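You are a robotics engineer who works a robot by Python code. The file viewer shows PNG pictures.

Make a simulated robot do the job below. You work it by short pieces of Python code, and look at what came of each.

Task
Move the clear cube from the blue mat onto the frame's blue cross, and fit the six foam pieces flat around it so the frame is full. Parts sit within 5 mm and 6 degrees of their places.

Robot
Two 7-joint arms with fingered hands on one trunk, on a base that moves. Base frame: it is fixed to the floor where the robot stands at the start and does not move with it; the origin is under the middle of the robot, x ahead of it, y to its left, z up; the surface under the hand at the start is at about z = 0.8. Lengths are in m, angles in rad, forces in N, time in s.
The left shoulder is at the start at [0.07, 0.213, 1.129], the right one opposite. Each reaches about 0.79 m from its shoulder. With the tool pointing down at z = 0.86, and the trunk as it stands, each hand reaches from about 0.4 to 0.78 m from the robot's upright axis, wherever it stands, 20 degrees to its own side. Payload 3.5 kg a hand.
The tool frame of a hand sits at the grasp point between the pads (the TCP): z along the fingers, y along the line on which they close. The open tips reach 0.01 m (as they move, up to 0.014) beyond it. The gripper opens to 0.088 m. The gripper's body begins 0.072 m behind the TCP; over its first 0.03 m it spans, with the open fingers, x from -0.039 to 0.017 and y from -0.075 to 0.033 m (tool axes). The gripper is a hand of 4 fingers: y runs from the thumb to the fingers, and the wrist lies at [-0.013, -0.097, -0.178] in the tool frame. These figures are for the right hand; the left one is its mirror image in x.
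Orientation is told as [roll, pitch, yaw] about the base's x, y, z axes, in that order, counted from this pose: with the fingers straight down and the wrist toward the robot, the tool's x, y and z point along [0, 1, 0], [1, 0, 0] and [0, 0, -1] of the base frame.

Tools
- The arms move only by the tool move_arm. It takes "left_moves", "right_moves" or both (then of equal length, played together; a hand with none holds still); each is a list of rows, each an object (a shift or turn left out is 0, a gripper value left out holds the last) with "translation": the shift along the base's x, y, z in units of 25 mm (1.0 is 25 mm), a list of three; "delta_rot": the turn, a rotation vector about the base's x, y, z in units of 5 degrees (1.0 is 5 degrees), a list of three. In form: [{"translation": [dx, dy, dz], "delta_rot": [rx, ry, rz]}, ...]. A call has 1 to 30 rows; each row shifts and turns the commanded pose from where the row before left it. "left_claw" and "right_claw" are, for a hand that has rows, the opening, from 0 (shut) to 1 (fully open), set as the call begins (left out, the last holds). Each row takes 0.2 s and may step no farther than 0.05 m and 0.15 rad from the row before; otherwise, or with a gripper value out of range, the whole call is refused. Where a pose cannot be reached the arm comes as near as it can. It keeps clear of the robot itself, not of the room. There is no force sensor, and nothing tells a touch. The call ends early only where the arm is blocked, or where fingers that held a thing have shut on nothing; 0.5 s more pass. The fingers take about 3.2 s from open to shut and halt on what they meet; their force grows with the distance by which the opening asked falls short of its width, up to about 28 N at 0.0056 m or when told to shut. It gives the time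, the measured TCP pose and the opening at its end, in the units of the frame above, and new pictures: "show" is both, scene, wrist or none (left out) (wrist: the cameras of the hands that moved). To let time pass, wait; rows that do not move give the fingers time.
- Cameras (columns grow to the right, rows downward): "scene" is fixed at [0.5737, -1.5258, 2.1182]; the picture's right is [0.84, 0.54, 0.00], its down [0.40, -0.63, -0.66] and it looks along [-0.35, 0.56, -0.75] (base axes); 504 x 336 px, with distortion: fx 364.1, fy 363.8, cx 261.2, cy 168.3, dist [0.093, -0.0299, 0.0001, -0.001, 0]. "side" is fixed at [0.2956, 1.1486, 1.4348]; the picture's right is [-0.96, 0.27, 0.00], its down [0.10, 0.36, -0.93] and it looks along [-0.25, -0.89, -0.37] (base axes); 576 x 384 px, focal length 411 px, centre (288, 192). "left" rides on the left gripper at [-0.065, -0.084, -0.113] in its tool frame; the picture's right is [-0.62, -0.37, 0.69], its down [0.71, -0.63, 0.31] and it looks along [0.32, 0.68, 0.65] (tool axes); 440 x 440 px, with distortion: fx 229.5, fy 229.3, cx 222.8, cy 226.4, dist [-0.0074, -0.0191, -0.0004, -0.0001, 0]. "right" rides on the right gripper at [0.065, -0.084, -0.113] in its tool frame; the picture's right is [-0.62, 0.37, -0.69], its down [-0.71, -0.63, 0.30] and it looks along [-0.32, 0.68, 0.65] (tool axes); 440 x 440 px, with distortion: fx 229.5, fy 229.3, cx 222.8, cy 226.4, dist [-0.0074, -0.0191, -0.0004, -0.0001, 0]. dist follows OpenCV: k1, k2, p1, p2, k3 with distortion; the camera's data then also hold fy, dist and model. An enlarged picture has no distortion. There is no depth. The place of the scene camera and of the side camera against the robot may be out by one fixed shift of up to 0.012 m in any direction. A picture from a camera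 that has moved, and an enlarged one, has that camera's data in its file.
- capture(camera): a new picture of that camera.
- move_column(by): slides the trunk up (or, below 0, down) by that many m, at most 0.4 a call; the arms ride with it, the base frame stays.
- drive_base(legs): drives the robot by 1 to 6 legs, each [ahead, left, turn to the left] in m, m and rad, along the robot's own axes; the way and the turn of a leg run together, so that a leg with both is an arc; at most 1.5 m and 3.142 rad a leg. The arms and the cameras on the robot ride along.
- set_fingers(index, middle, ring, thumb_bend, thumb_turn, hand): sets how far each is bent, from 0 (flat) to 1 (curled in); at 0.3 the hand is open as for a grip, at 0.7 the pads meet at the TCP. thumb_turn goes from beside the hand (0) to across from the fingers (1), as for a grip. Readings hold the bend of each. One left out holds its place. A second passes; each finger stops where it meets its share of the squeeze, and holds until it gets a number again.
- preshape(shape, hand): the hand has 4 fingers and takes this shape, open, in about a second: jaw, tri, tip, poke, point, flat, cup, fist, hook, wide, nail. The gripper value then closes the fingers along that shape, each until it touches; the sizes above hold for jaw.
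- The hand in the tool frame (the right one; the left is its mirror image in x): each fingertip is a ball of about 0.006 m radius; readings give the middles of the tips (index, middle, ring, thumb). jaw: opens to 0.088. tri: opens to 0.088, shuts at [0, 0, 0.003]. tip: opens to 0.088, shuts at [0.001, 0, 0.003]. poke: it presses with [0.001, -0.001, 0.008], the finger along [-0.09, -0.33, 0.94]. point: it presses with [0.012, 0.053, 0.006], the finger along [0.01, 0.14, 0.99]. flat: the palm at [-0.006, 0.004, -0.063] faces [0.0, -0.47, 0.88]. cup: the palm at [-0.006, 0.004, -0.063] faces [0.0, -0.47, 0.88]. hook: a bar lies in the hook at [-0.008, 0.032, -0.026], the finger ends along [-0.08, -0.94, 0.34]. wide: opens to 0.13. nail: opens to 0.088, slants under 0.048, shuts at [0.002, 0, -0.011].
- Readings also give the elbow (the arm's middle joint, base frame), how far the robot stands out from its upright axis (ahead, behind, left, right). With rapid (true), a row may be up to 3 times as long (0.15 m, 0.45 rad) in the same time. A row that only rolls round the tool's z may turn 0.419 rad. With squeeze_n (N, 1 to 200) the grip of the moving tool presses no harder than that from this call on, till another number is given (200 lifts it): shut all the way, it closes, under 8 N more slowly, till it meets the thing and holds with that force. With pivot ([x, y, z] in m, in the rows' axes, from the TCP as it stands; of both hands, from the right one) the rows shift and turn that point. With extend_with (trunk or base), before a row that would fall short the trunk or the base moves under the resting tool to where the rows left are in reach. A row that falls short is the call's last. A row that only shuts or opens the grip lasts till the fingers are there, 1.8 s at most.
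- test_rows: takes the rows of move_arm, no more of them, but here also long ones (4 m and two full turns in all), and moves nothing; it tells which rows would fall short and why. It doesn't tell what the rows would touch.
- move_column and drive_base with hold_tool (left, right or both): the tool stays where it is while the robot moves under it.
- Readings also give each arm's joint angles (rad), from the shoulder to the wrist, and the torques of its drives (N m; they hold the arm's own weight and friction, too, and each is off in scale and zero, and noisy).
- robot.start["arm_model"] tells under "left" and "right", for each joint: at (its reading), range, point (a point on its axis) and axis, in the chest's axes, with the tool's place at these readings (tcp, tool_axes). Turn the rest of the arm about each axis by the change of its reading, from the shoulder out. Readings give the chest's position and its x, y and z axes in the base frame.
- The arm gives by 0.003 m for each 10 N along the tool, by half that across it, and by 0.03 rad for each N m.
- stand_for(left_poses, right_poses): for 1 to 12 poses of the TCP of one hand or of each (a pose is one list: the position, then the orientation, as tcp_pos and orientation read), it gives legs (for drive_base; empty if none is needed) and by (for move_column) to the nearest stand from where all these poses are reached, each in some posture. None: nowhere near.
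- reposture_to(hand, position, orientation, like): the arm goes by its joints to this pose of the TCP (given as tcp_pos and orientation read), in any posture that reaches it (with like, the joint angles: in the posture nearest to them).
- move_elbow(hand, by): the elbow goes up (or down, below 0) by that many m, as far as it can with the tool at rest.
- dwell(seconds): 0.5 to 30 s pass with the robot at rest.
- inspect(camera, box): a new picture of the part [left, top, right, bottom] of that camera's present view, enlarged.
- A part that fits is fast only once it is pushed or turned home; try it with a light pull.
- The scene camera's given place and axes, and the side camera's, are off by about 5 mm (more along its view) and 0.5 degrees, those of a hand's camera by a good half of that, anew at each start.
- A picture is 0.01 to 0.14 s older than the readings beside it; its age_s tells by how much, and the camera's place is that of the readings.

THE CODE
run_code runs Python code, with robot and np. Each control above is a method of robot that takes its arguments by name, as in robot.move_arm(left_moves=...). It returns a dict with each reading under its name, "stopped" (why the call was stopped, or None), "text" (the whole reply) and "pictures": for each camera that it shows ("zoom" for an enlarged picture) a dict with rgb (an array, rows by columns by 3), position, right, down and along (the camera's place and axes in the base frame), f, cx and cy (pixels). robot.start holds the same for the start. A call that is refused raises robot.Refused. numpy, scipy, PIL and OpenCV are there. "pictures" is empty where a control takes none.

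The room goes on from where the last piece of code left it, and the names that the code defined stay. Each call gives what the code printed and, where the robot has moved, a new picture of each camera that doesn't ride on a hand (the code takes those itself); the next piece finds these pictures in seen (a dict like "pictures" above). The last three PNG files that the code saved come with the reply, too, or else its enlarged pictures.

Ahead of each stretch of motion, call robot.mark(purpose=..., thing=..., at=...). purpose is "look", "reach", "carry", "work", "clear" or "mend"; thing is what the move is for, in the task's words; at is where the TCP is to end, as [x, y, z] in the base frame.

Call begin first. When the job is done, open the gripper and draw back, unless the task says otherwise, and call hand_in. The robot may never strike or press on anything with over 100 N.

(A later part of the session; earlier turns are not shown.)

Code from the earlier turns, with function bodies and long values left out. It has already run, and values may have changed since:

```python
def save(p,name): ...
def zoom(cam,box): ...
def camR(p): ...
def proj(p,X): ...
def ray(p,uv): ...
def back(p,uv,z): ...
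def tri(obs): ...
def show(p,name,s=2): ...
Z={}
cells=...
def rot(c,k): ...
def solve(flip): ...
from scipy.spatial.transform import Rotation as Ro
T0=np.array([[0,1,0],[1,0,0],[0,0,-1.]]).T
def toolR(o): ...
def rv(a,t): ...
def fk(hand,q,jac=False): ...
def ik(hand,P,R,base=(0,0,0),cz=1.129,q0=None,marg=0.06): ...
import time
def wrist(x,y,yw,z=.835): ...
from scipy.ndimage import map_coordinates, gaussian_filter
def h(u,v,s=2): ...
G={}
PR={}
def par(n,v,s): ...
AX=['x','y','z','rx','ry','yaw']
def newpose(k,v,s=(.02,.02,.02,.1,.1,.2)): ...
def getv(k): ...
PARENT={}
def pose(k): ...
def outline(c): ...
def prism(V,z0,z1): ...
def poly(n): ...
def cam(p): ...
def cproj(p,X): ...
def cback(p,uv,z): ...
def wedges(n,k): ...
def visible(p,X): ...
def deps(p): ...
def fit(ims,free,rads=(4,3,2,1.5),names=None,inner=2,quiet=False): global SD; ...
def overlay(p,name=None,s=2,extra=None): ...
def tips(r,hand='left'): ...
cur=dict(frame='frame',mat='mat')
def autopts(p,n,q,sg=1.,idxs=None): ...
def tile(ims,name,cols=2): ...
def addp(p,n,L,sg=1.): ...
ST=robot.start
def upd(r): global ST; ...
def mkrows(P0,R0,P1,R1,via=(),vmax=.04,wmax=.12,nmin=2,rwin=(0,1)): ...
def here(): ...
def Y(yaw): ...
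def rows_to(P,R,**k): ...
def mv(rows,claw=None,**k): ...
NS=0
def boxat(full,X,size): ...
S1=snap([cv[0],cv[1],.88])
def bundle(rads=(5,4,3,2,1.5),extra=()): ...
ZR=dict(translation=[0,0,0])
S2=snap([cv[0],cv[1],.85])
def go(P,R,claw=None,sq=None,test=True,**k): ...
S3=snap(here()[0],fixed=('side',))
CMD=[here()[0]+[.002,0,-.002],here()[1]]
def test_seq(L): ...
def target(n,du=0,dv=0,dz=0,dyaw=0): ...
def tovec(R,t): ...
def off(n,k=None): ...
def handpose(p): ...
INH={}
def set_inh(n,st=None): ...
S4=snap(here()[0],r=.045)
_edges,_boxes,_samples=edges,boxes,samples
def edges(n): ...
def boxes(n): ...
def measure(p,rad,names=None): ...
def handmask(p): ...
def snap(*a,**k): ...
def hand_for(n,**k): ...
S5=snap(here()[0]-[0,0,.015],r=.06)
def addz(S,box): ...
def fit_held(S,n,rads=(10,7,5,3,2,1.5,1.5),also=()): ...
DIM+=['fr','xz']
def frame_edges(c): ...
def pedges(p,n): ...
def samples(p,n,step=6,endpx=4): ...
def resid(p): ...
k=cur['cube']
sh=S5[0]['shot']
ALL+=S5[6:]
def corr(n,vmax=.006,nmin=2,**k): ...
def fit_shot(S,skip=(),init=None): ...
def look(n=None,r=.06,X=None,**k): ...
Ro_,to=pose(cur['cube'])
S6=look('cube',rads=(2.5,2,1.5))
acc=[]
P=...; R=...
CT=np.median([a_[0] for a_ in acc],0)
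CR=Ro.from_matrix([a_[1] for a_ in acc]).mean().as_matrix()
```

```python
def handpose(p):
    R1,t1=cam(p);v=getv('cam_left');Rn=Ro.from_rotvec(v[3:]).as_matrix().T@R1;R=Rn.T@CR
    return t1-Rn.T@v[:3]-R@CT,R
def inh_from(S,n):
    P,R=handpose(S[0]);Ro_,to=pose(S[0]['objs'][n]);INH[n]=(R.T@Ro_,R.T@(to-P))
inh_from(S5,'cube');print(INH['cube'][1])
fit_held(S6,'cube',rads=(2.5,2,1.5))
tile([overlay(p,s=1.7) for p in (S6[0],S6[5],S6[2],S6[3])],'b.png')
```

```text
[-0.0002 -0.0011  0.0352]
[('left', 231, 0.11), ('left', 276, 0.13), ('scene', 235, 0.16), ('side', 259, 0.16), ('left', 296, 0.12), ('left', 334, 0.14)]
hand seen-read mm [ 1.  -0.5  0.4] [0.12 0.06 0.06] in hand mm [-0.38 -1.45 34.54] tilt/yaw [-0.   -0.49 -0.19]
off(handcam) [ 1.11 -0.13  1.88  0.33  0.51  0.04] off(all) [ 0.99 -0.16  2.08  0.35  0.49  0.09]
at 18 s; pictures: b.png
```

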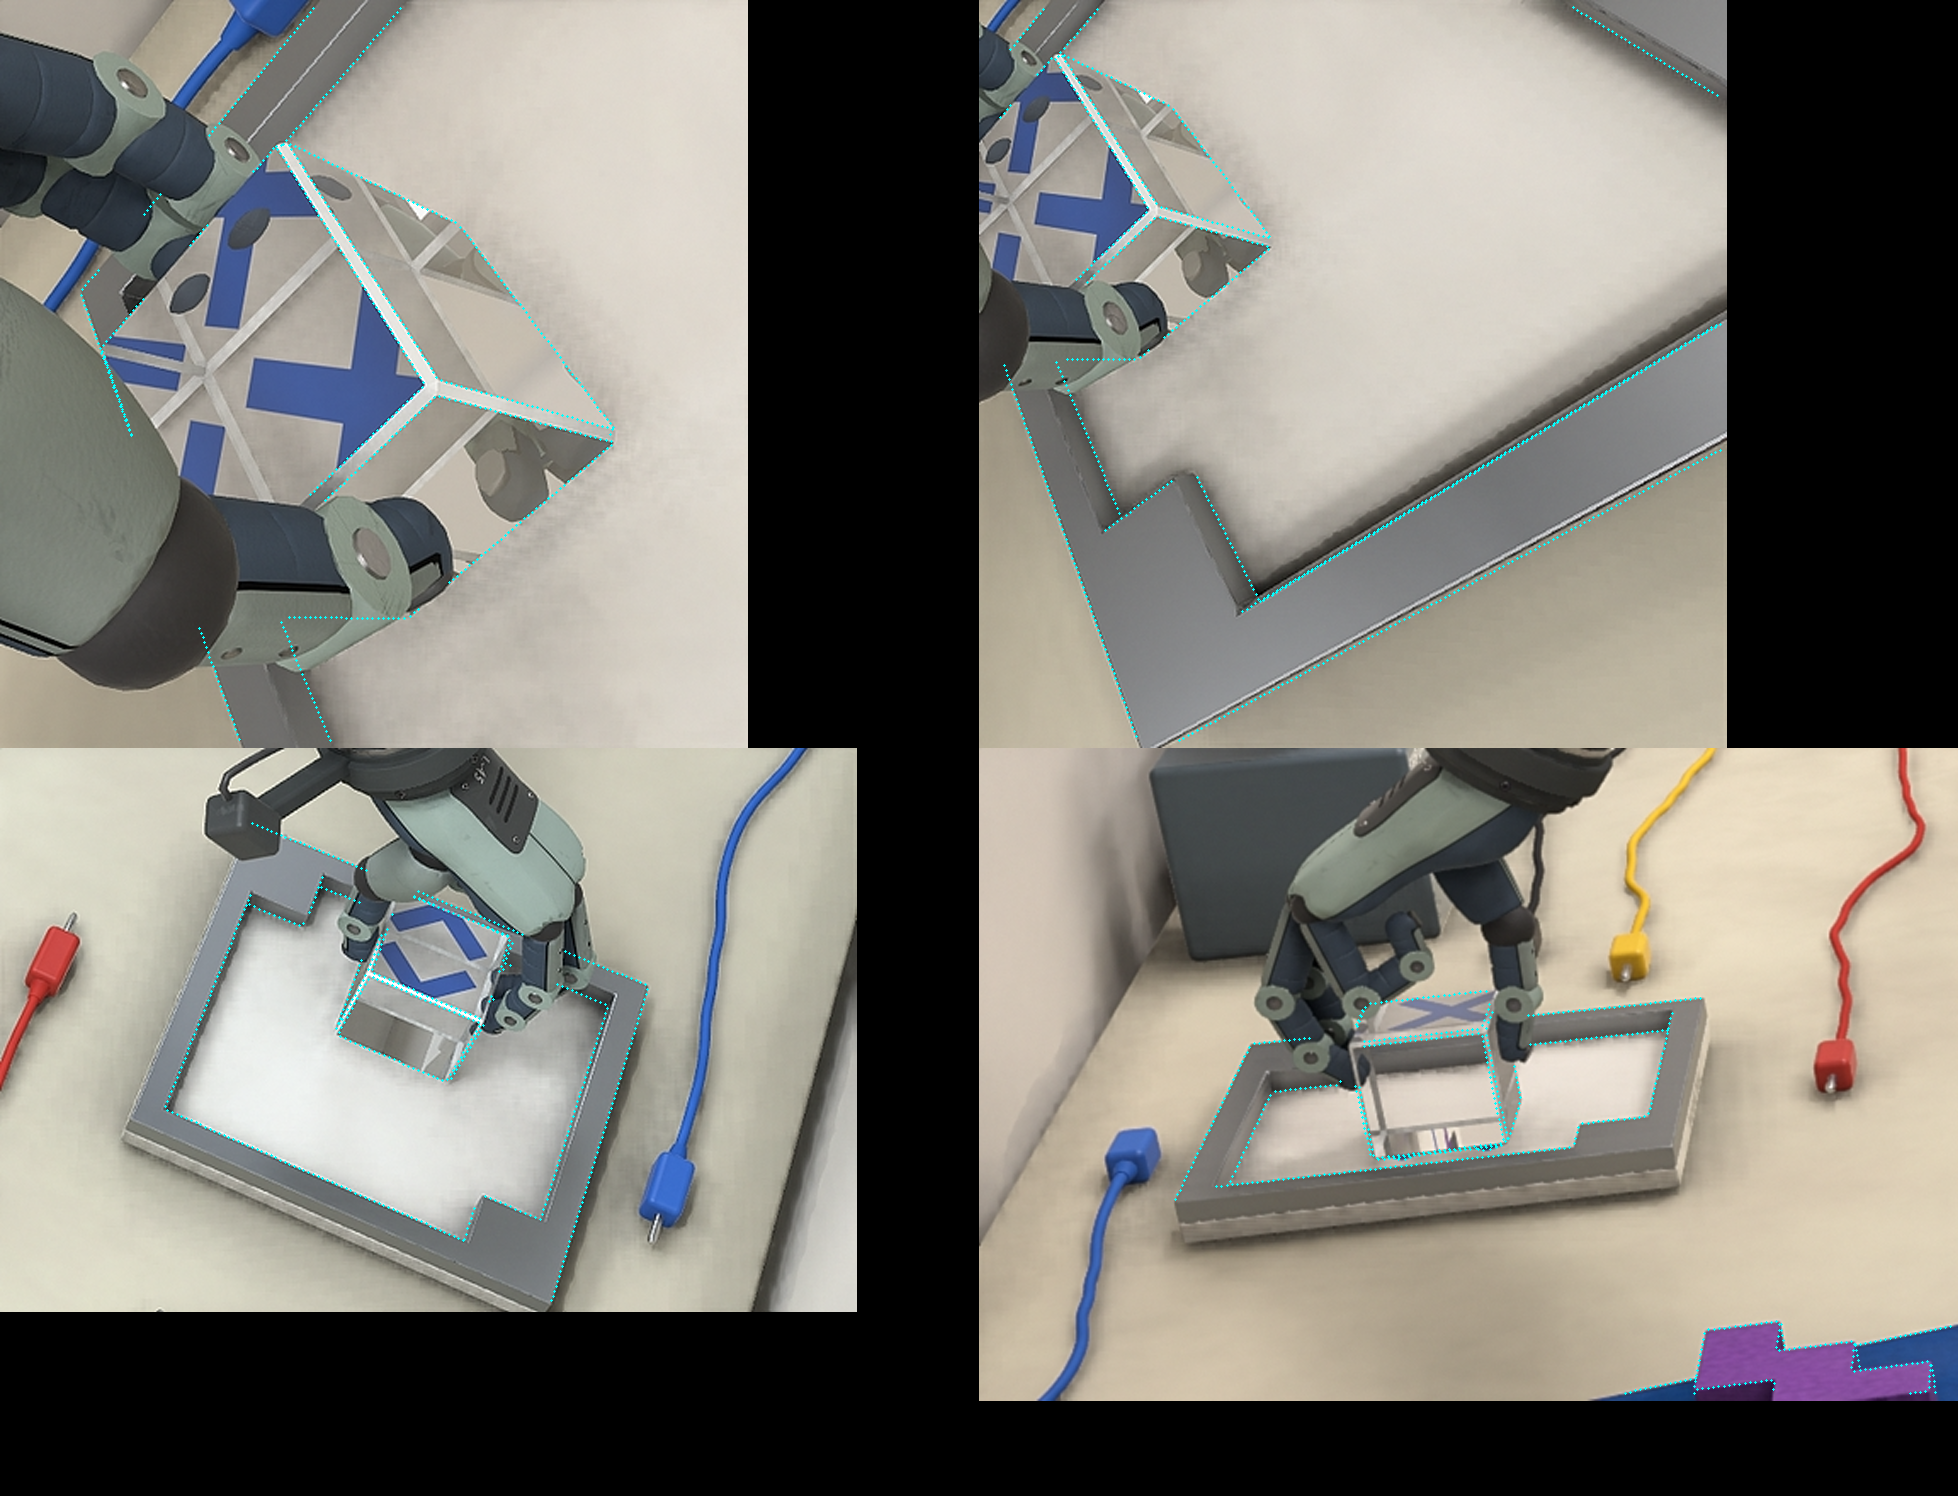

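```python
def measure(p,rad,names=None):
    if 'sm' not in p:p['sm']=gaussian_filter(p['rgb'].astype(np.float32),(0.7,0.7,0))
    p['obs']={};p['gw']=[np.zeros(0)]
    for n in p['objs']:
        if names and n not in names:continue
        ei,tt,uv,T=samples(p,n)
        if len(ei)==0:continue
        wd=4 if rad>=3 and n!='cube' else 1
        N=np.c_[-T[:,1],T[:,0]];s=np.arange(-round(2*rad)-1-wd,round(2*rad)+2+wd)*.5
        Q=uv[:,None,None,:]+N[:,None,None,:]*s[None,:,None,None]+T[:,None,None,:]*np.arange(-2,3)[None,None,:,None]-.5
        pr=np.stack([map_coordinates(p['sm'][...,c],[Q[...,1],Q[...,0]],order=1,mode='nearest').mean(2) for c in range(3)],-1)
        g=np.linalg.norm(pr[:,2*wd:]-pr[:,:-2*wd],axis=2);s=s[wd:-wd]
        pk=(g[:,1:-1]>=g[:,2:])&(g[:,1:-1]>=g[:,:-2]);sc=np.where(pk,(g[:,1:-1] if n!='cube' else np.sqrt(np.minimum(g[:,1:-1],40)))*np.exp(-.5*(s[1:-1]/rad)**2),0)
        j=sc.argmax(1)+1;r=np.arange(len(j));g0,g1,g2=g[r,j-1],g[r,j],g[r,j+1]
        of=s[j]+.25*(g0-g2)/np.minimum(g0-2*g1+g2,-1e-6);ok=(sc.max(1)>0)&(g1>(5 if wd==1 else 14))
        if ok.any():p['obs'][n]=(ei[ok],tt[ok],(uv+N*of[:,None])[ok],N[ok]);p['gw'].append(g1[ok])
    p['gw']=np.concatenate(p['gw'])
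def fit(ims,free,rads=(4,3,2,1.5),names=None,quiet=False):
    global SD
    free=set(free);fr=[n for n in G if (n in free or n.split('.')[0] in free) and PR[n][1]>0]
    for rad in rads:
        if rad:
            for p in ims: measure(p,rad,names)
        blocks=[]
        for p in ims:
            e,q=resid(p);r0=np.r_[e,q]
            if len(r0)==0:continue
            ks=deps(p);idx=[i for i,n in enumerate(fr) if '.' not in n or n.split('.')[0] in ks];J=np.zeros((len(r0),len(idx)))
            for c,i in enumerate(idx):
                G[fr[i]]+=1e-6;J[:,c]=(np.concatenate(resid(p))-r0)/1e-6;G[fr[i]]-=1e-6
            blocks.append((idx,J,r0,len(e),np.minimum(p['gw']/30,1) if len(e) else 1))
        sg=np.array([PR[n][1] for n in fr]);d0=np.array([G[n]-PR[n][0] for n in fr]);dx=np.zeros(len(fr))
        for it in range(7):
            A=np.diag(1/sg**2);b=-d0/sg**2
            for idx,J,r0,ne,gw in blocks:
                r=r0+J@dx[idx];w=np.ones(len(r));c=max(.5,(rad or 1)/3)*(max(1,4-it) if rad>=3 else 1);w[:ne]=gw/(1+(r[:ne]/c)**2)**2
                A[np.ix_(idx,idx)]+=J.T@(J*w[:,None]);b[idx]-=J.T@(w*r0)
            dx=np.linalg.solve(A,b)
        for n,d in zip(fr,dx):G[n]+=d
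    SD=dict(zip(fr,np.sqrt(np.diag(np.linalg.inv(A)))))
    if not quiet: print(' '.join('%s:%d/%.2f/%d%%'%(p['cam'][:2],len(e),np.median(abs(e)),100*np.mean(abs(e)<.5)) for p in ims for e in [resid(p)[0]] if len(e)))
def score(L): return sum((np.minimum(p['gw']/30,1)*np.exp(-(resid(p)[0]/.4)**2)).sum() for p in L)
def fit_shot(S,skip=(),ntr=4):
    sh=S[0]['shot'];nm=[n for n in S[1]['objs'] if n not in skip and n!='cube'];L=[p for p in S if p['cam']=='left'];res=[];rs=np.random.RandomState(0)
    for tr in range(ntr):
        newpose(sh,[0]*6,[.001]*3+[.003]*3)
        if tr:
            for a_ in 'xyz':G[sh+'.'+a_]=rs.randn()*.0008
        fit(L,[sh],rads=(7,5,3,3,2,1.5),names=nm,quiet=True);res.append((score(L),getv(sh).tolist()))
    print('shot scores',[round(r[0]) for r in res])
    for a_,v in zip(AX,max(res)[1]):G[sh+'.'+a_]=v
inh_from(S5,'cube')
fit_held(S6,'cube',rads=(2.5,2,1.5))
tile([overlay(p,s=1.7) for p in (S6[0],S6[5])],'b.png')
```

```text
shot scores [361, 361, 458, 361]
le:233/0.10/88% le:248/0.09/92% sc:239/0.15/81% si:261/0.14/85% le:289/0.09/93% le:315/0.05/95%
hand seen-read mm [ 0.1 -0.4  0.6] [ 0.07 -0.22 -0.  ] in hand mm [-0.3  -1.28 34.79] tilt/yaw [-0.02 -0.5  -0.24]
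off(handcam) [ 0.39 -0.03  2.05  0.26  0.2  -0.01] off(all) [ 0.45 -0.01  1.98  0.27  0.19 -0.03]
at 18 s; pictures: b.png
```

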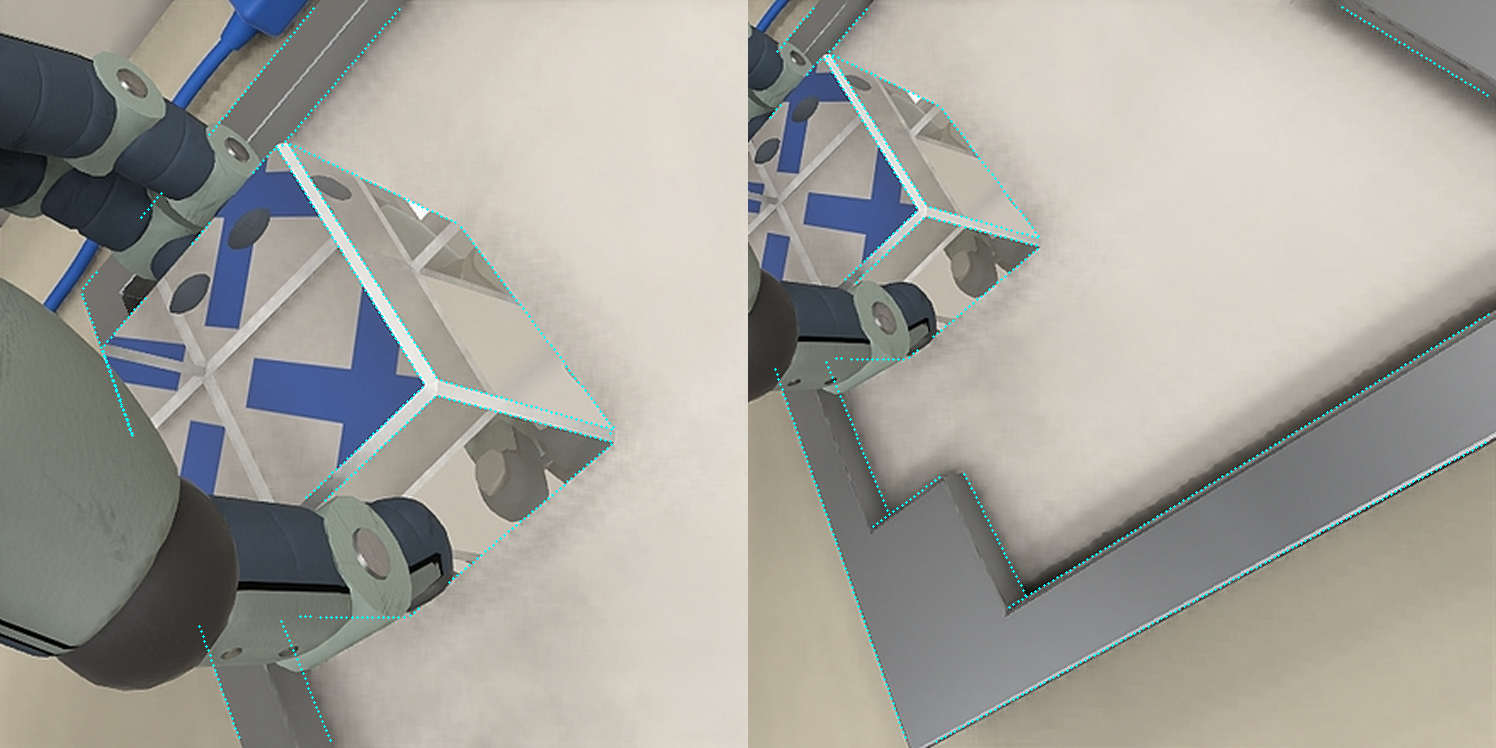

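```python
def fit_shot(S,skip=(),ntr=10):
    sh=S[0]['shot'];nm=[n for n in S[1]['objs'] if n not in skip and n!='cube'];L=[p for p in S if p['cam']=='left'];res=[];rs=np.random.RandomState(0)
    nm=[n for n in nm if len(samples(S[1],n)[0])]
    for tr in range(ntr):
        newpose(sh,[0]*6,[.001]*3+[.003]*3)
        if tr:
            v=np.array(max(res)[1]) if tr>=5 else np.zeros(6)
            for a_,x in zip(AX,v+np.r_[rs.randn(3)*.0007,0,0,0]):G[sh+'.'+a_]=x
        fit(L,[sh],rads=(7,5,3,2,1.5) if tr%2==0 else (3,2.5,2,1.5),names=nm,quiet=True);res.append((score(L),getv(sh).tolist()))
    print('shot scores',[round(r[0]) for r in res])
    for a_,v in zip(AX,max(res)[1]):G[sh+'.'+a_]=v
ALL+=S6
corr('cube',dz=-0.2)
t0=time.time();S7=look('cube',rads=(2.5,2,1.5));print(time.time()-t0)
```

```text
step mm [-0.58  0.15 -2.17] deg [-0.26 -0.21  0.03]
t 19.3 pos [0.6561, -0.5098, 0.8456] ori [-0.06  0.63  2.75] w 0.0409 stopped None
   err mm [-1.5  3.   2.5] deg [ 0.06  0.21 -0.1 ] q [1.993, 0.124, 0.614, 1.503, 0.824, 0.154, 0.206]
shot scores [478, 393, 237, 478, 375, 477, 237, 478, 237, 478]
le:250/0.11/84% le:255/0.08/92% sc:237/0.17/79% si:251/0.13/88% le:308/0.10/94% le:321/0.06/95%
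hand seen-read mm [-1.1 -0.4 -0.5] [ 0.01 -0.14 -0.15] in hand mm [-0.32 -1.36 34.66] tilt/yaw [ 0.02 -0.49 -0.22]
off(handcam) [-1.38  0.72  0.56 -0.07  0.01 -0.02] off(all) [-1.35  0.71  0.56 -0.04  0.01 -0.03]
7.582733869552612
at 19 s; pictures: scene, side, 110_zoom.png, 111_zoom.png, 112_zoom.png
```

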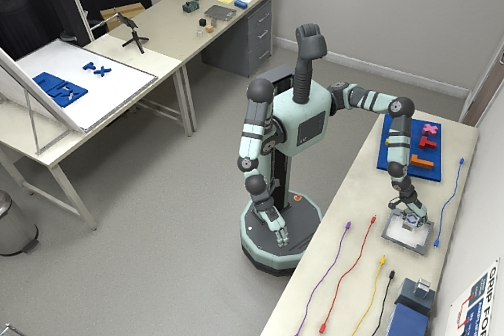

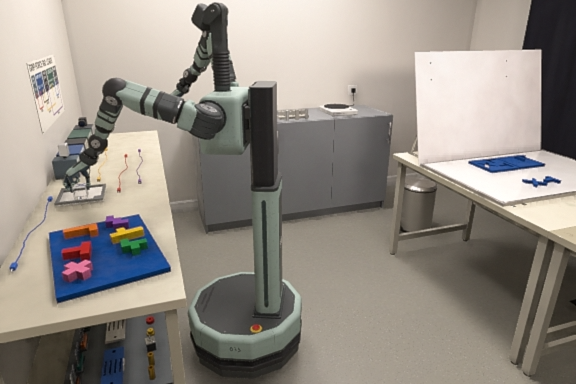

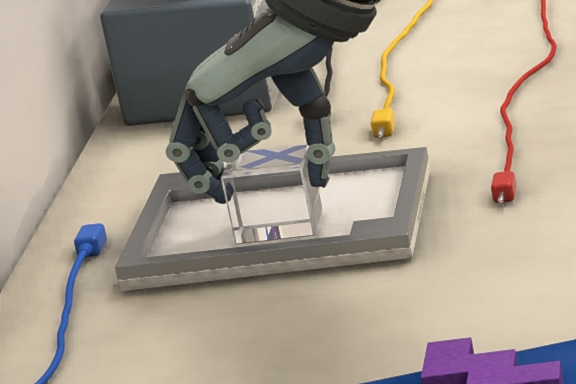

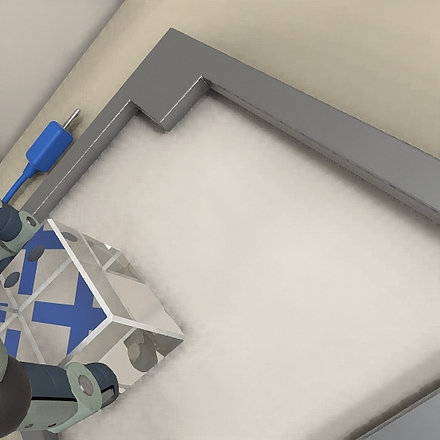

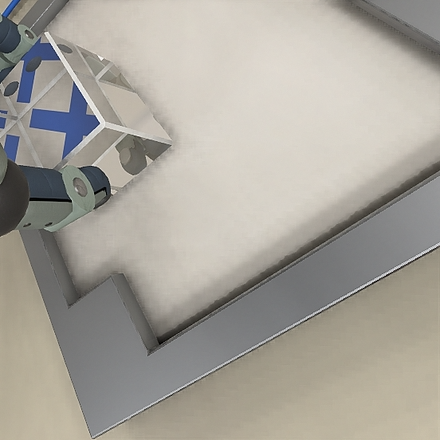

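```python
LOG=[]
def logerr(S):
    P,R=handpose(S[0]);e=np.r_[(P-CMD[0])*1e3,np.degrees(Ro.from_matrix(R@CMD[1].T).as_rotvec())];LOG.append((CMD[0].copy(),CMD[1].copy(),e,ST));print('true-cmd',e.round(2),'chest',ST['chest position'])
logerr(S7)
corr('cube',dz=0,du=-.3,dv=.15)
S8=look('cube',rads=(2.5,2,1.5));logerr(S8);show(S8[2],'a.png',1)
```

```text
true-cmd [-2.6   2.69  1.98  0.07  0.07 -0.24] chest [0.0421, -0.442, 1.1293]
step mm [ 1.07 -0.53 -0.56] deg [ 0.04 -0.    0.03]
t 20.2 pos [0.6572, -0.5106, 0.8437] ori [-0.06  0.63  2.75] w 0.0409 stopped None
   err mm [-1.5  2.8  1.2] deg [ 0.02  0.22 -0.13] q [1.988, 0.12, 0.613, 1.491, 0.822, 0.15, 0.201]
shot scores [464, 464, 224, 464, 366, 464, 464, 464, 464, 464]
le:244/0.11/83% le:254/0.10/91% sc:235/0.15/81% si:267/0.15/89% le:303/0.10/93% le:320/0.06/92%
hand seen-read mm [-0.  -0.4  0.4] [ 0.01 -0.16 -0.14] in hand mm [-0.34 -1.39 34.6 ] tilt/yaw [ 0.03 -0.49 -0.2 ]
off(handcam) [ 0.73 -0.23 -0.36 -0.06 -0.02 -0.  ] off(all) [ 0.74 -0.25 -0.35 -0.03 -0.02 -0.01]
true-cmd [-1.53  2.37  1.57  0.03  0.05 -0.27] chest [0.0422, -0.4421, 1.1293]
at 20 s; pictures: scene, side, a.png
```

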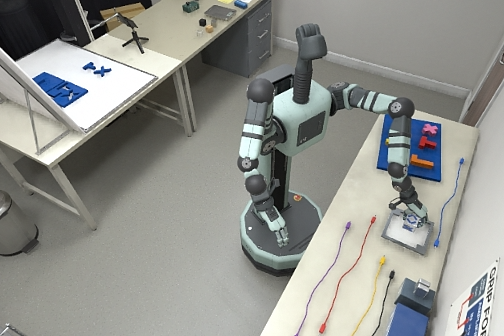

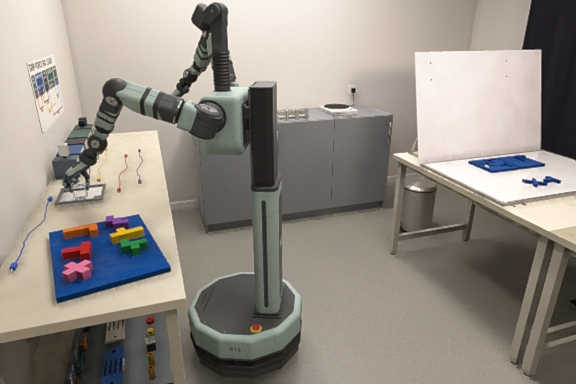

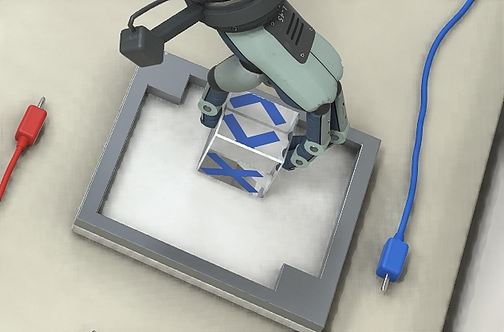

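```python
corr('cube',dz=-.3,du=.2,dv=-.05)
S9=look('cube',rads=(2.5,2,1.5));logerr(S9);show(S9[2],'a.png',1)
def fkw(st):
    P,R=fk('left',st['left_joint angles']);A=np.array(st['chest axes']).T;return A@P+st['chest position'],A@R
for S in (S5,S6,S7,S8,S9):
    st=S[0]['st'];print((handpose(S[0])[0]*1e3).round(2),((fkw(st)[0]-handpose(S[0])[0])*1e3).round(2),st['chest position'],st['chest axes'][2],st['robot x, y, heading'])
```

```text
step mm [-0.53  0.16  0.05] deg [0.03 0.02 0.01]
t 20.7 pos [0.6565, -0.5103, 0.8441] ori [-0.06  0.63  2.75] w 0.0409 stopped None
   err mm [-1.7  2.9  1.5] deg [-0.01  0.19 -0.14] q [1.99, 0.122, 0.613, 1.496, 0.822, 0.152, 0.202]
shot scores [371, 364, 460, 364, 371, 460, 317, 460, 317, 460]
le:238/0.10/86% le:253/0.10/90% sc:233/0.15/82% si:268/0.16/89% le:303/0.10/93% le:322/0.06/94%
hand seen-read mm [-0.1 -0.1  0. ] [-0.   -0.12 -0.14] in hand mm [-0.33 -1.37 34.65] tilt/yaw [ 0.01 -0.48 -0.21]
off(handcam) [-0.04  0.39 -0.33 -0.08  0.03 -0.01] off(all) [-0.01  0.38 -0.35 -0.05  0.03 -0.02]
true-cmd [-1.76  2.81  1.56 -0.01  0.07 -0.28] chest [0.0421, -0.442, 1.1293]
[ 653.93 -507.35  854.59] [-0.64  2.15  1.73] [0.0421, -0.442, 1.1293] [0.0027, -0.0018, 1.0] [0.0392, -0.4402, -0.359]
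[ 656.93 -511.02  846.6 ] [-0.34  2.46  2.04] [0.0421, -0.442, 1.1293] [0.0028, -0.0018, 1.0] [0.0392, -0.4402, -0.359]
[ 655.04 -510.16  845.06] [-0.21  2.45  1.83] [0.0421, -0.442, 1.1293] [0.0027, -0.0018, 1.0] [0.0392, -0.4402, -0.359]
[ 657.19 -511.    844.1 ] [-0.68  2.08  1.98] [0.0422, -0.4421, 1.1293] [0.0028, -0.0019, 1.0] [0.0392, -0.4402, -0.359]
[ 656.42 -510.4   844.14] [-0.54  2.12  2.24] [0.0421, -0.442, 1.1293] [0.0027, -0.0018, 1.0] [0.0392, -0.4402, -0.359]
at 21 s; pictures: scene, side, a.png
```

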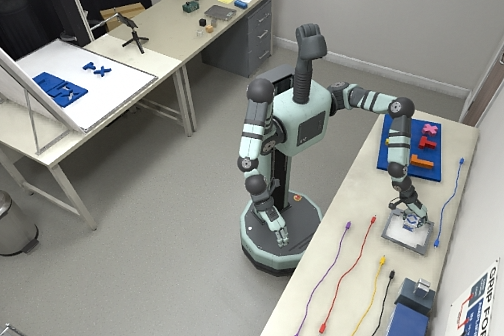

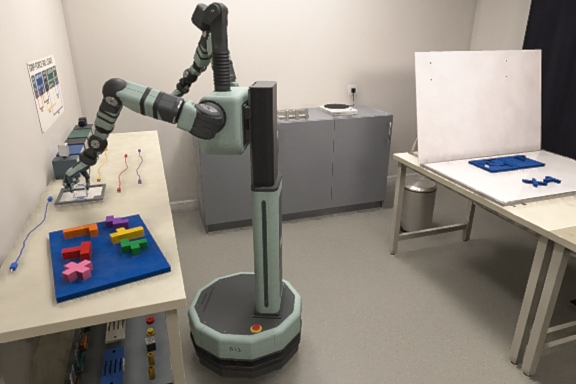

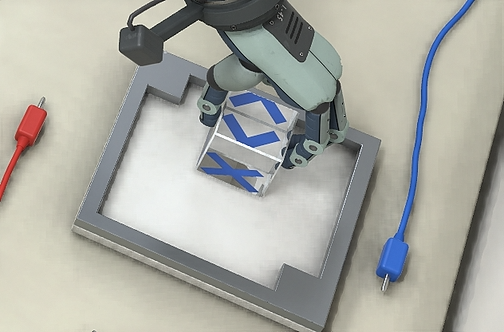

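```python
ALL+=S7
robot.mark(purpose="clear",thing="clear cube",at=(here()[0]+[0,0,.07]).tolist())
mv([ZR],claw=1.0);print(ST['left_fingertips'],ST['left_bend'])
def settle(n):
    v=tovec(*pose(cur[n]));Rf,tf=pose('frame');t=Rf.T@(np.array(v[:3])-tf);k='%s_p%d'%(n,NS+1)
    newpose(k,[t[0],t[1],0,0,0,v[5]-G['frame.yaw']],[.001,.001,.00005,0,0,.02]);PARENT[k]='frame';cur[n]=k;return k
k=settle('cube');S10=look();fit_shot(S10);fit(S10,[k,S10[0]['shot']],rads=(2.5,2,1.5,1.5));print(off('cube'));logerr(S10)
tile([overlay(p,s=1.5) for p in (S10[0],S10[5],S10[2],S10[3])],'b.png')
```

```text
t 23.1 pos [0.6565, -0.5103, 0.8446] ori [-0.06  0.63  2.75] w 0.0821 stopped None
[[-0.0081, 0.0488, 0.0019], [0.008, 0.0482, 0.0037], [0.0206, -0.006, -0.047], [0.0005, -0.0502, 0.0001]] [0.3, 0.3, 0.95, 0.35, 0.97]
shot scores [363, 363, 453, 363, 362, 453, 318, 453, 318, 453]
le:280/0.15/86% le:271/0.15/83% sc:243/0.27/67% si:279/0.20/79% le:326/0.14/87% le:336/0.11/81%
[-0.41  0.43 -0.06  0.    0.   -0.08]
true-cmd [-1.67  2.84  2.32 -0.05  0.18 -0.29] chest [0.0419, -0.442, 1.1293]
at 23 s; pictures: scene, side, b.png
```

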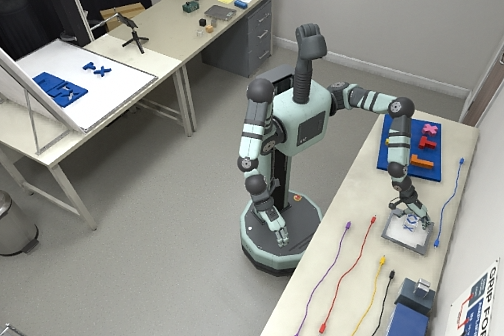

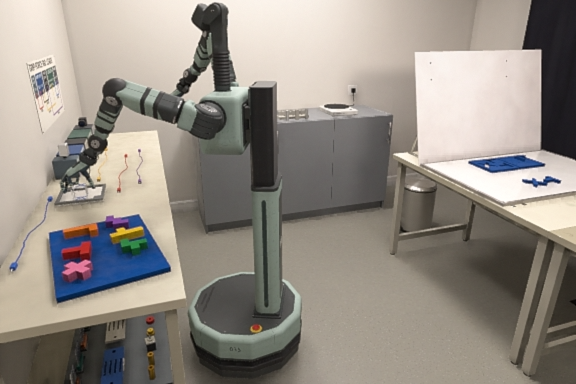

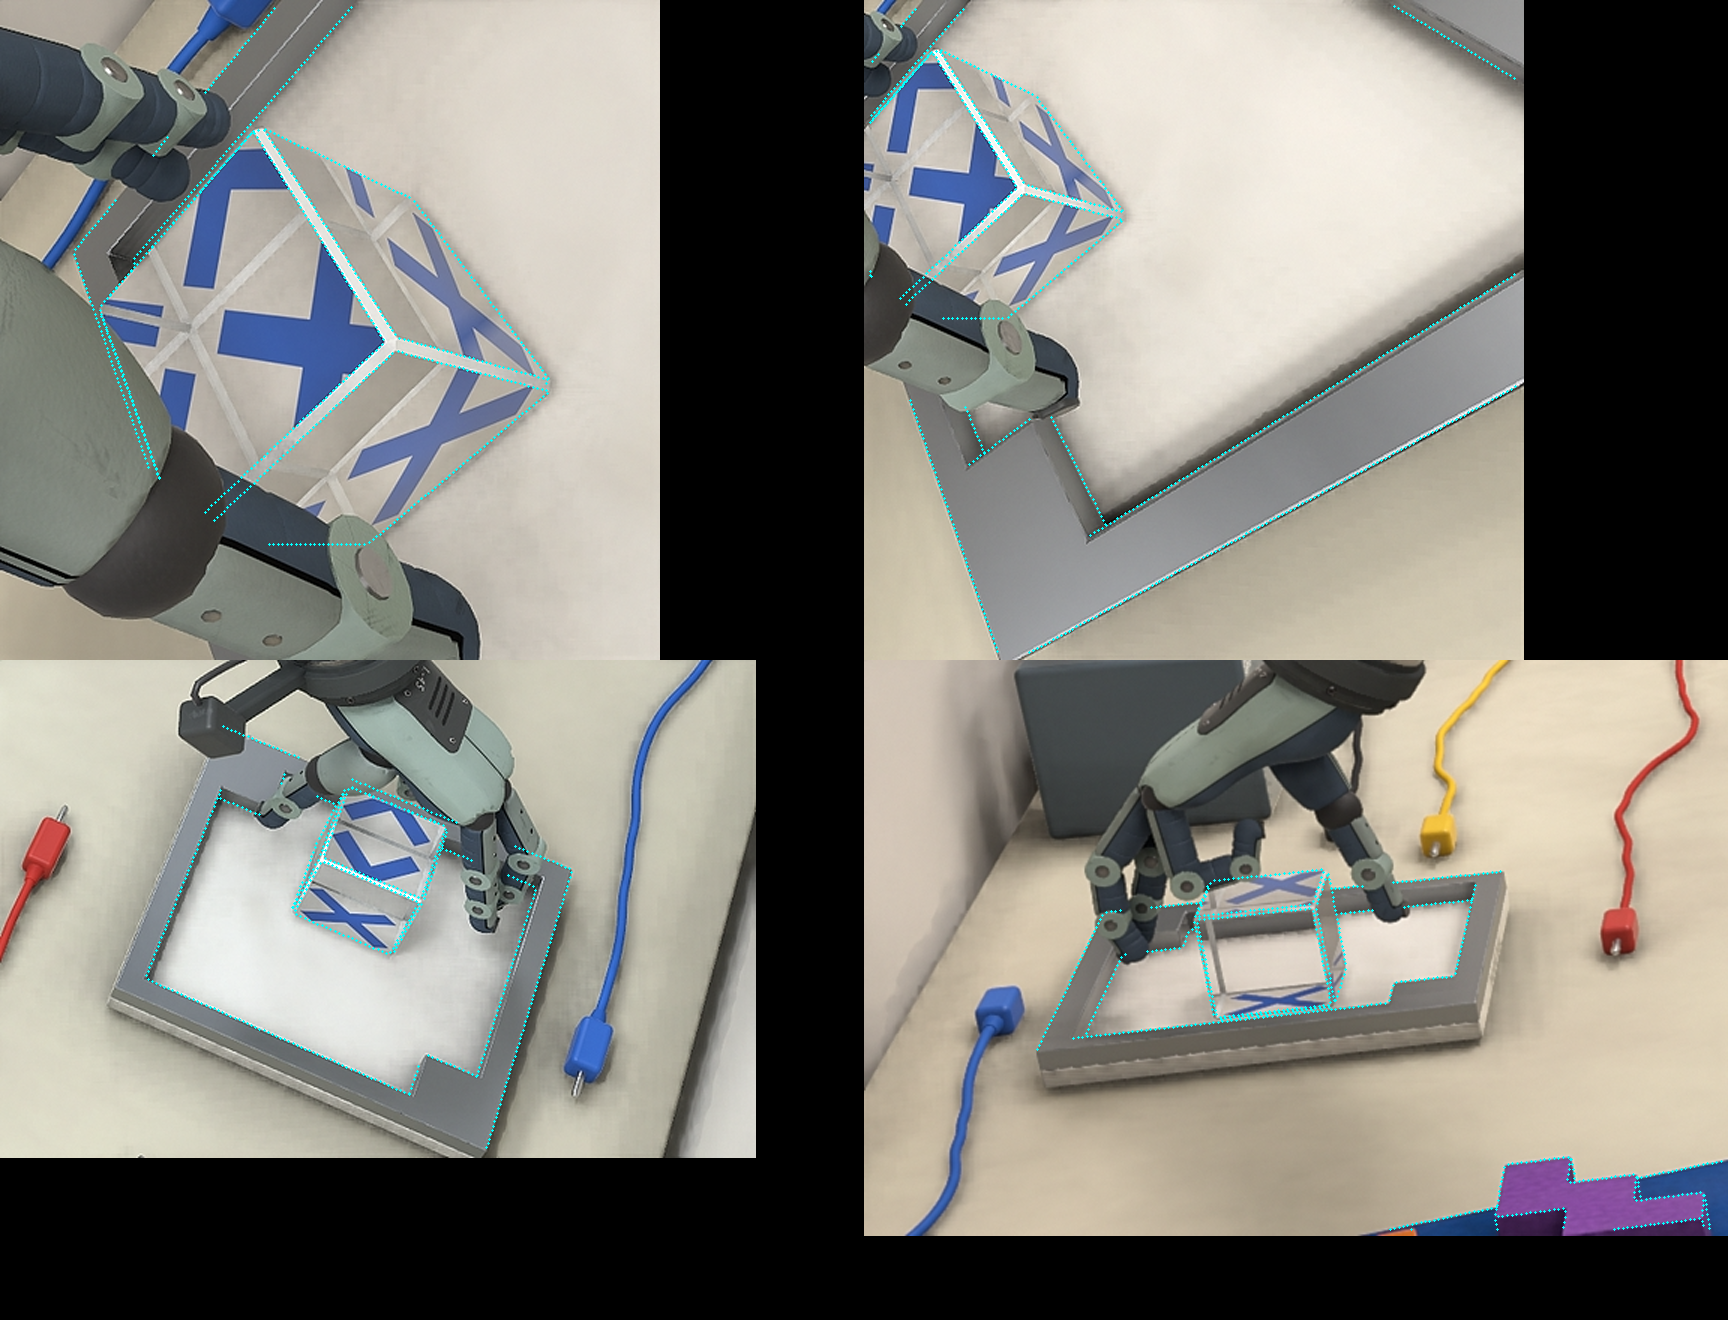

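```python
PR[k+'.z']=(0,.0005);fit(S10,[k,S10[0]['shot']],rads=(2.5,2,1.5,1.5));print(off('cube'));ALL+=S10
CMD[0]=CMD[0]+[-.0018,.0025,.002]
def grasp_pose(n,cell,dyaw,depth=.007,dx=0,dy=.001,roll=0):
    R,t=pose(cur[n]);c=(np.array(cell)-np.mean(cells[n],0))*G['P'];Rg=rv([0,0,1],np.radians(dyaw))@R@T0;Rr=Rg@rv([0,1,0],np.radians(roll))
    return t+R@[c[0],c[1],G['H']-depth]+Rg@[dx,dy,0]-Rr[:,2]*.003,Rr
Pg,Rg=grasp_pose('pink',(1,1),-90,dx=-.001)
robot.mark(purpose="reach",thing="pink foam piece",at=Pg.tolist())
go(Pg+[0,0,.018],Rg,via=[CMD[0]+[0,0,.05],CMD[0]+[0,0,.11],[.6,-.2,.96],Pg+[0,0,.1]],vmax=.045,rwin=(.1,.9))
Sx=look(X=Pg);fit_shot(Sx,ntr=4);fit(Sx,[cur['pink'],Sx[0]['shot']],rads=(2,1.5));logerr(Sx);print(ST['left_fingertips'])
tile([overlay(p,s=1.5,extra=tips(ST)) for p in (Sx[0],Sx[1],Sx[2],Sx[3])],'b.png')
```

```text
le:281/0.12/88% le:270/0.14/86% sc:247/0.19/77% si:281/0.18/85% le:325/0.14/91% le:333/0.09/94%
[-0.28  0.5  -0.55  0.    0.   -0.07]
t 29.2 pos [0.5653, 0.0945, 0.8533] ori [ -0.17   0.11 -43.37] w 0.0821 stopped None
   err mm [-0.5  2.3 -1.1] deg [-0.05  0.2   0.17] q [0.119, 1.696, 2.405, 0.845, 0.602, -1.005, -2.243]
shot scores [612, 608, 612, 611]
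le:274/0.32/63% le:272/0.12/90% sc:317/0.22/92% si:397/0.23/78% le:313/0.18/79% le:158/0.18/79%
true-cmd [ 0.83  2.93 -1.11  0.07  0.17  0.1 ] chest [0.0405, -0.4393, 1.1287]
[[-0.0081, 0.0488, 0.0019], [0.0085, 0.05, 0.0043], [0.0206, -0.006, -0.047], [0.0005, -0.0502, 0.0001]]
at 29 s; pictures: scene, side, b.png
```

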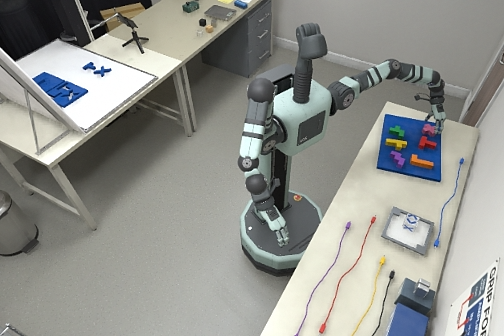

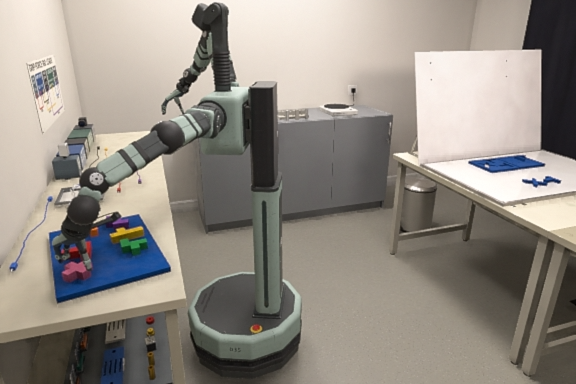

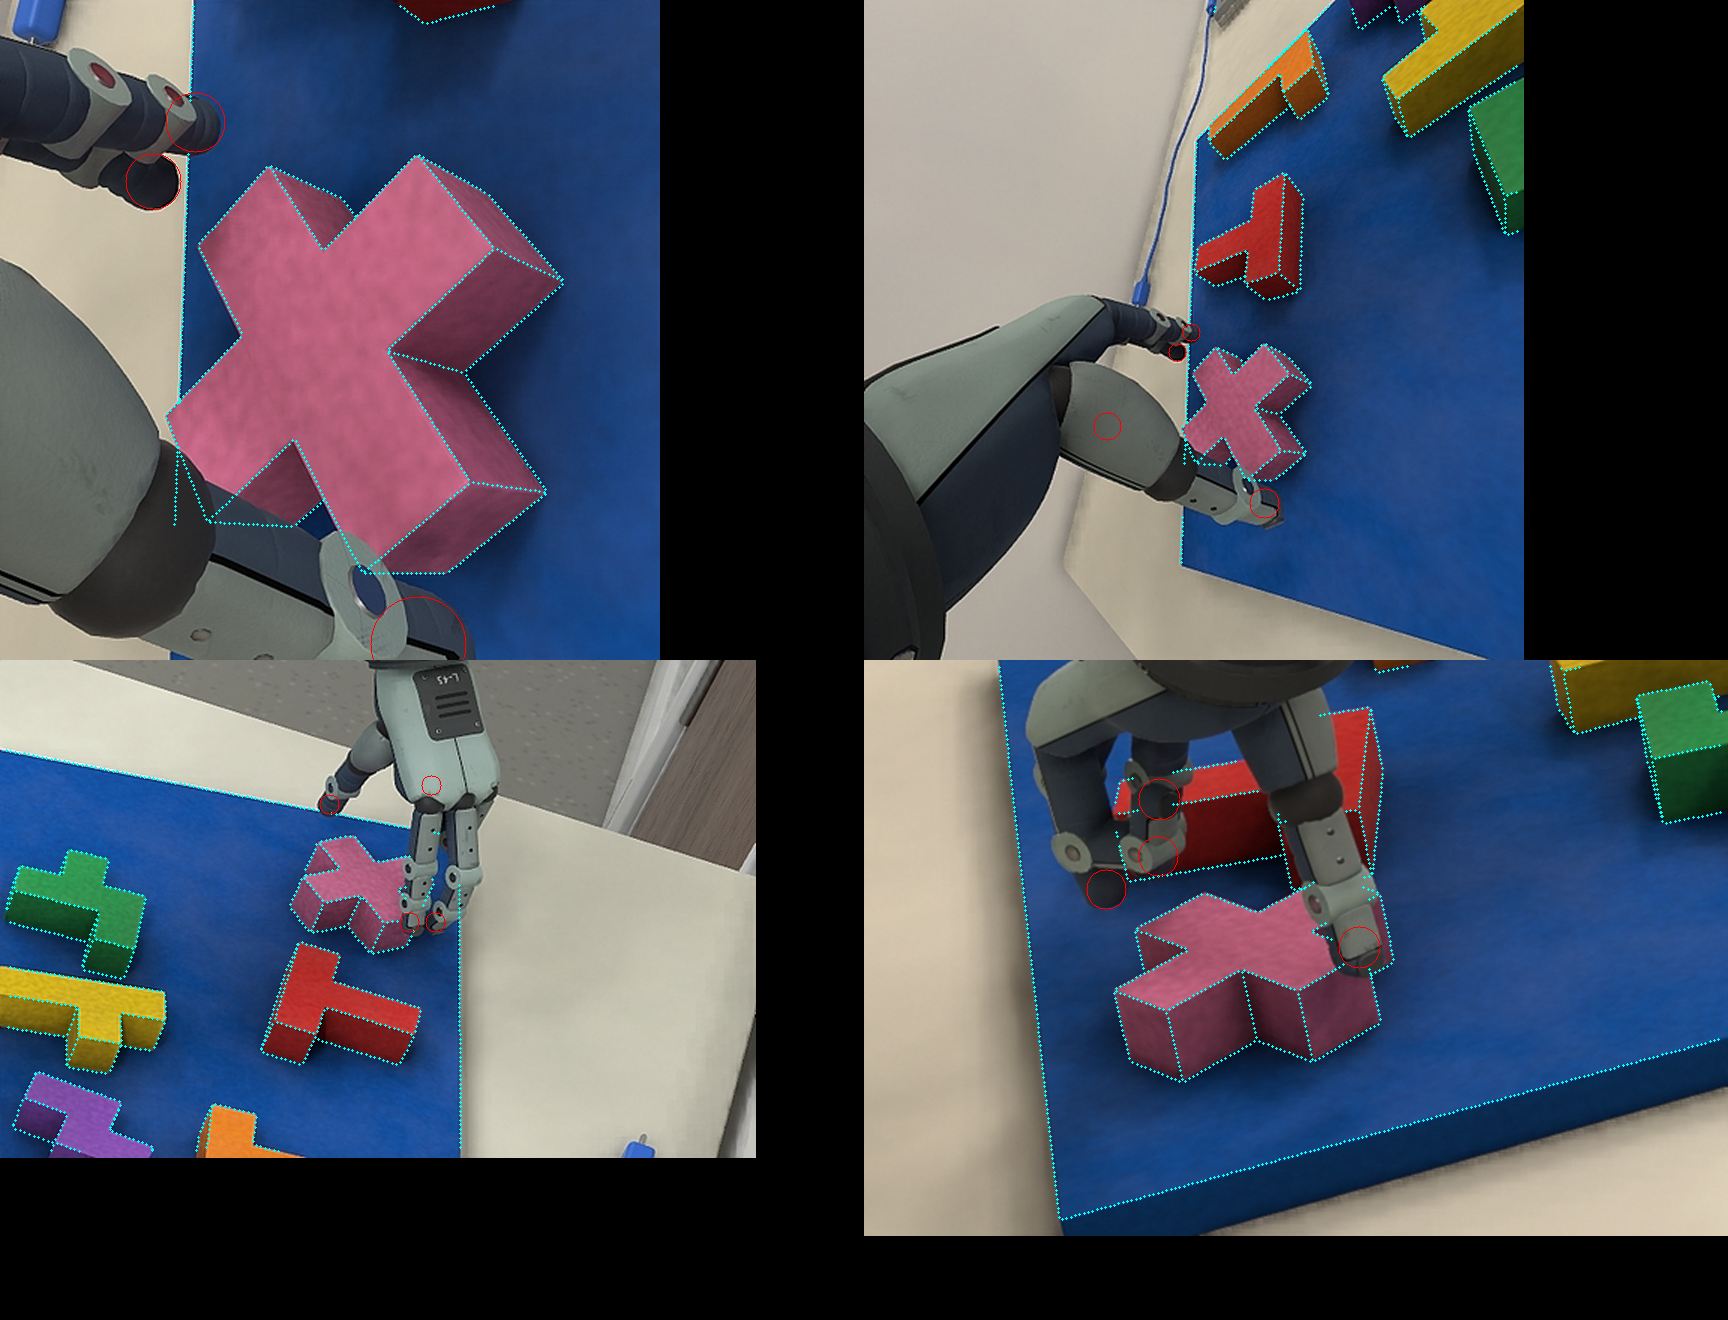

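```python
ALL+=Sx[:2]+Sx[4:]
print(ST['left_elbow'])
def to_true(P,R,**k):
    e=LOG[-1][2];go(P-e[:3]/1e3,Ro.from_rotvec(-np.radians(e[3:])).as_matrix()@R,**k)
Pg,Rg=grasp_pose('pink',(1,1),-90,dx=-.0005)
to_true(Pg,Rg,vmax=.008)
mv([ZR],claw=0,squeeze_n=8);print(ST['left_fingertips'])
set_inh('pink');Sg=look('pink');logerr(Sg)
tile([overlay(p,s=1.5,extra=tips(ST)) for p in (Sg[0],Sg[1],Sg[2],Sg[3])],'b.png')
```

```text
[0.3012, 0.0027, 1.1493]
t 30.5 pos [0.5647, 0.0917, 0.836] ori [ -0.11  -0.46 -43.54] w 0.0821 stopped None
   err mm [-0.6  2.1 -1.5] deg [-0.33 -0.08  0.  ] q [0.175, 1.676, 2.306, 0.86, 0.506, -0.998, -2.185]
t 32.4 pos [0.5648, 0.0914, 0.8362] ori [ -0.11  -0.46 -43.54] w 0.0722 stopped None
[[-0.0068, 0.0414, 0.0044], [0.0081, 0.0387, 0.0027], [0.021, -0.0064, -0.0509], [-0.0004, -0.0404, 0.0027]]
shot scores [270, 270, 270, 270, 270, 270, 270, 270, 270, 270]
le:198/0.32/70% le:254/0.12/93% sc:338/0.20/94% si:335/0.29/68% le:253/0.20/79% le:101/0.22/81%
hand seen-read mm [1.4 1.2 0.8] [0.01 0.17 0.08] in hand mm [ 0.34 -0.78 20.03] tilt/yaw [ 0.95  0.22 90.64]
off(handcam) [-27.34 643.77   7.31   0.23  -0.93  44.75] off(all) [-27.33 643.74   7.11   0.17  -0.73  44.76]
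true-cmd [ 0.82  3.04 -0.49 -0.32  0.09  0.08] chest [0.0413, -0.4385, 1.1289]
at 32 s; pictures: scene, side, b.png
```

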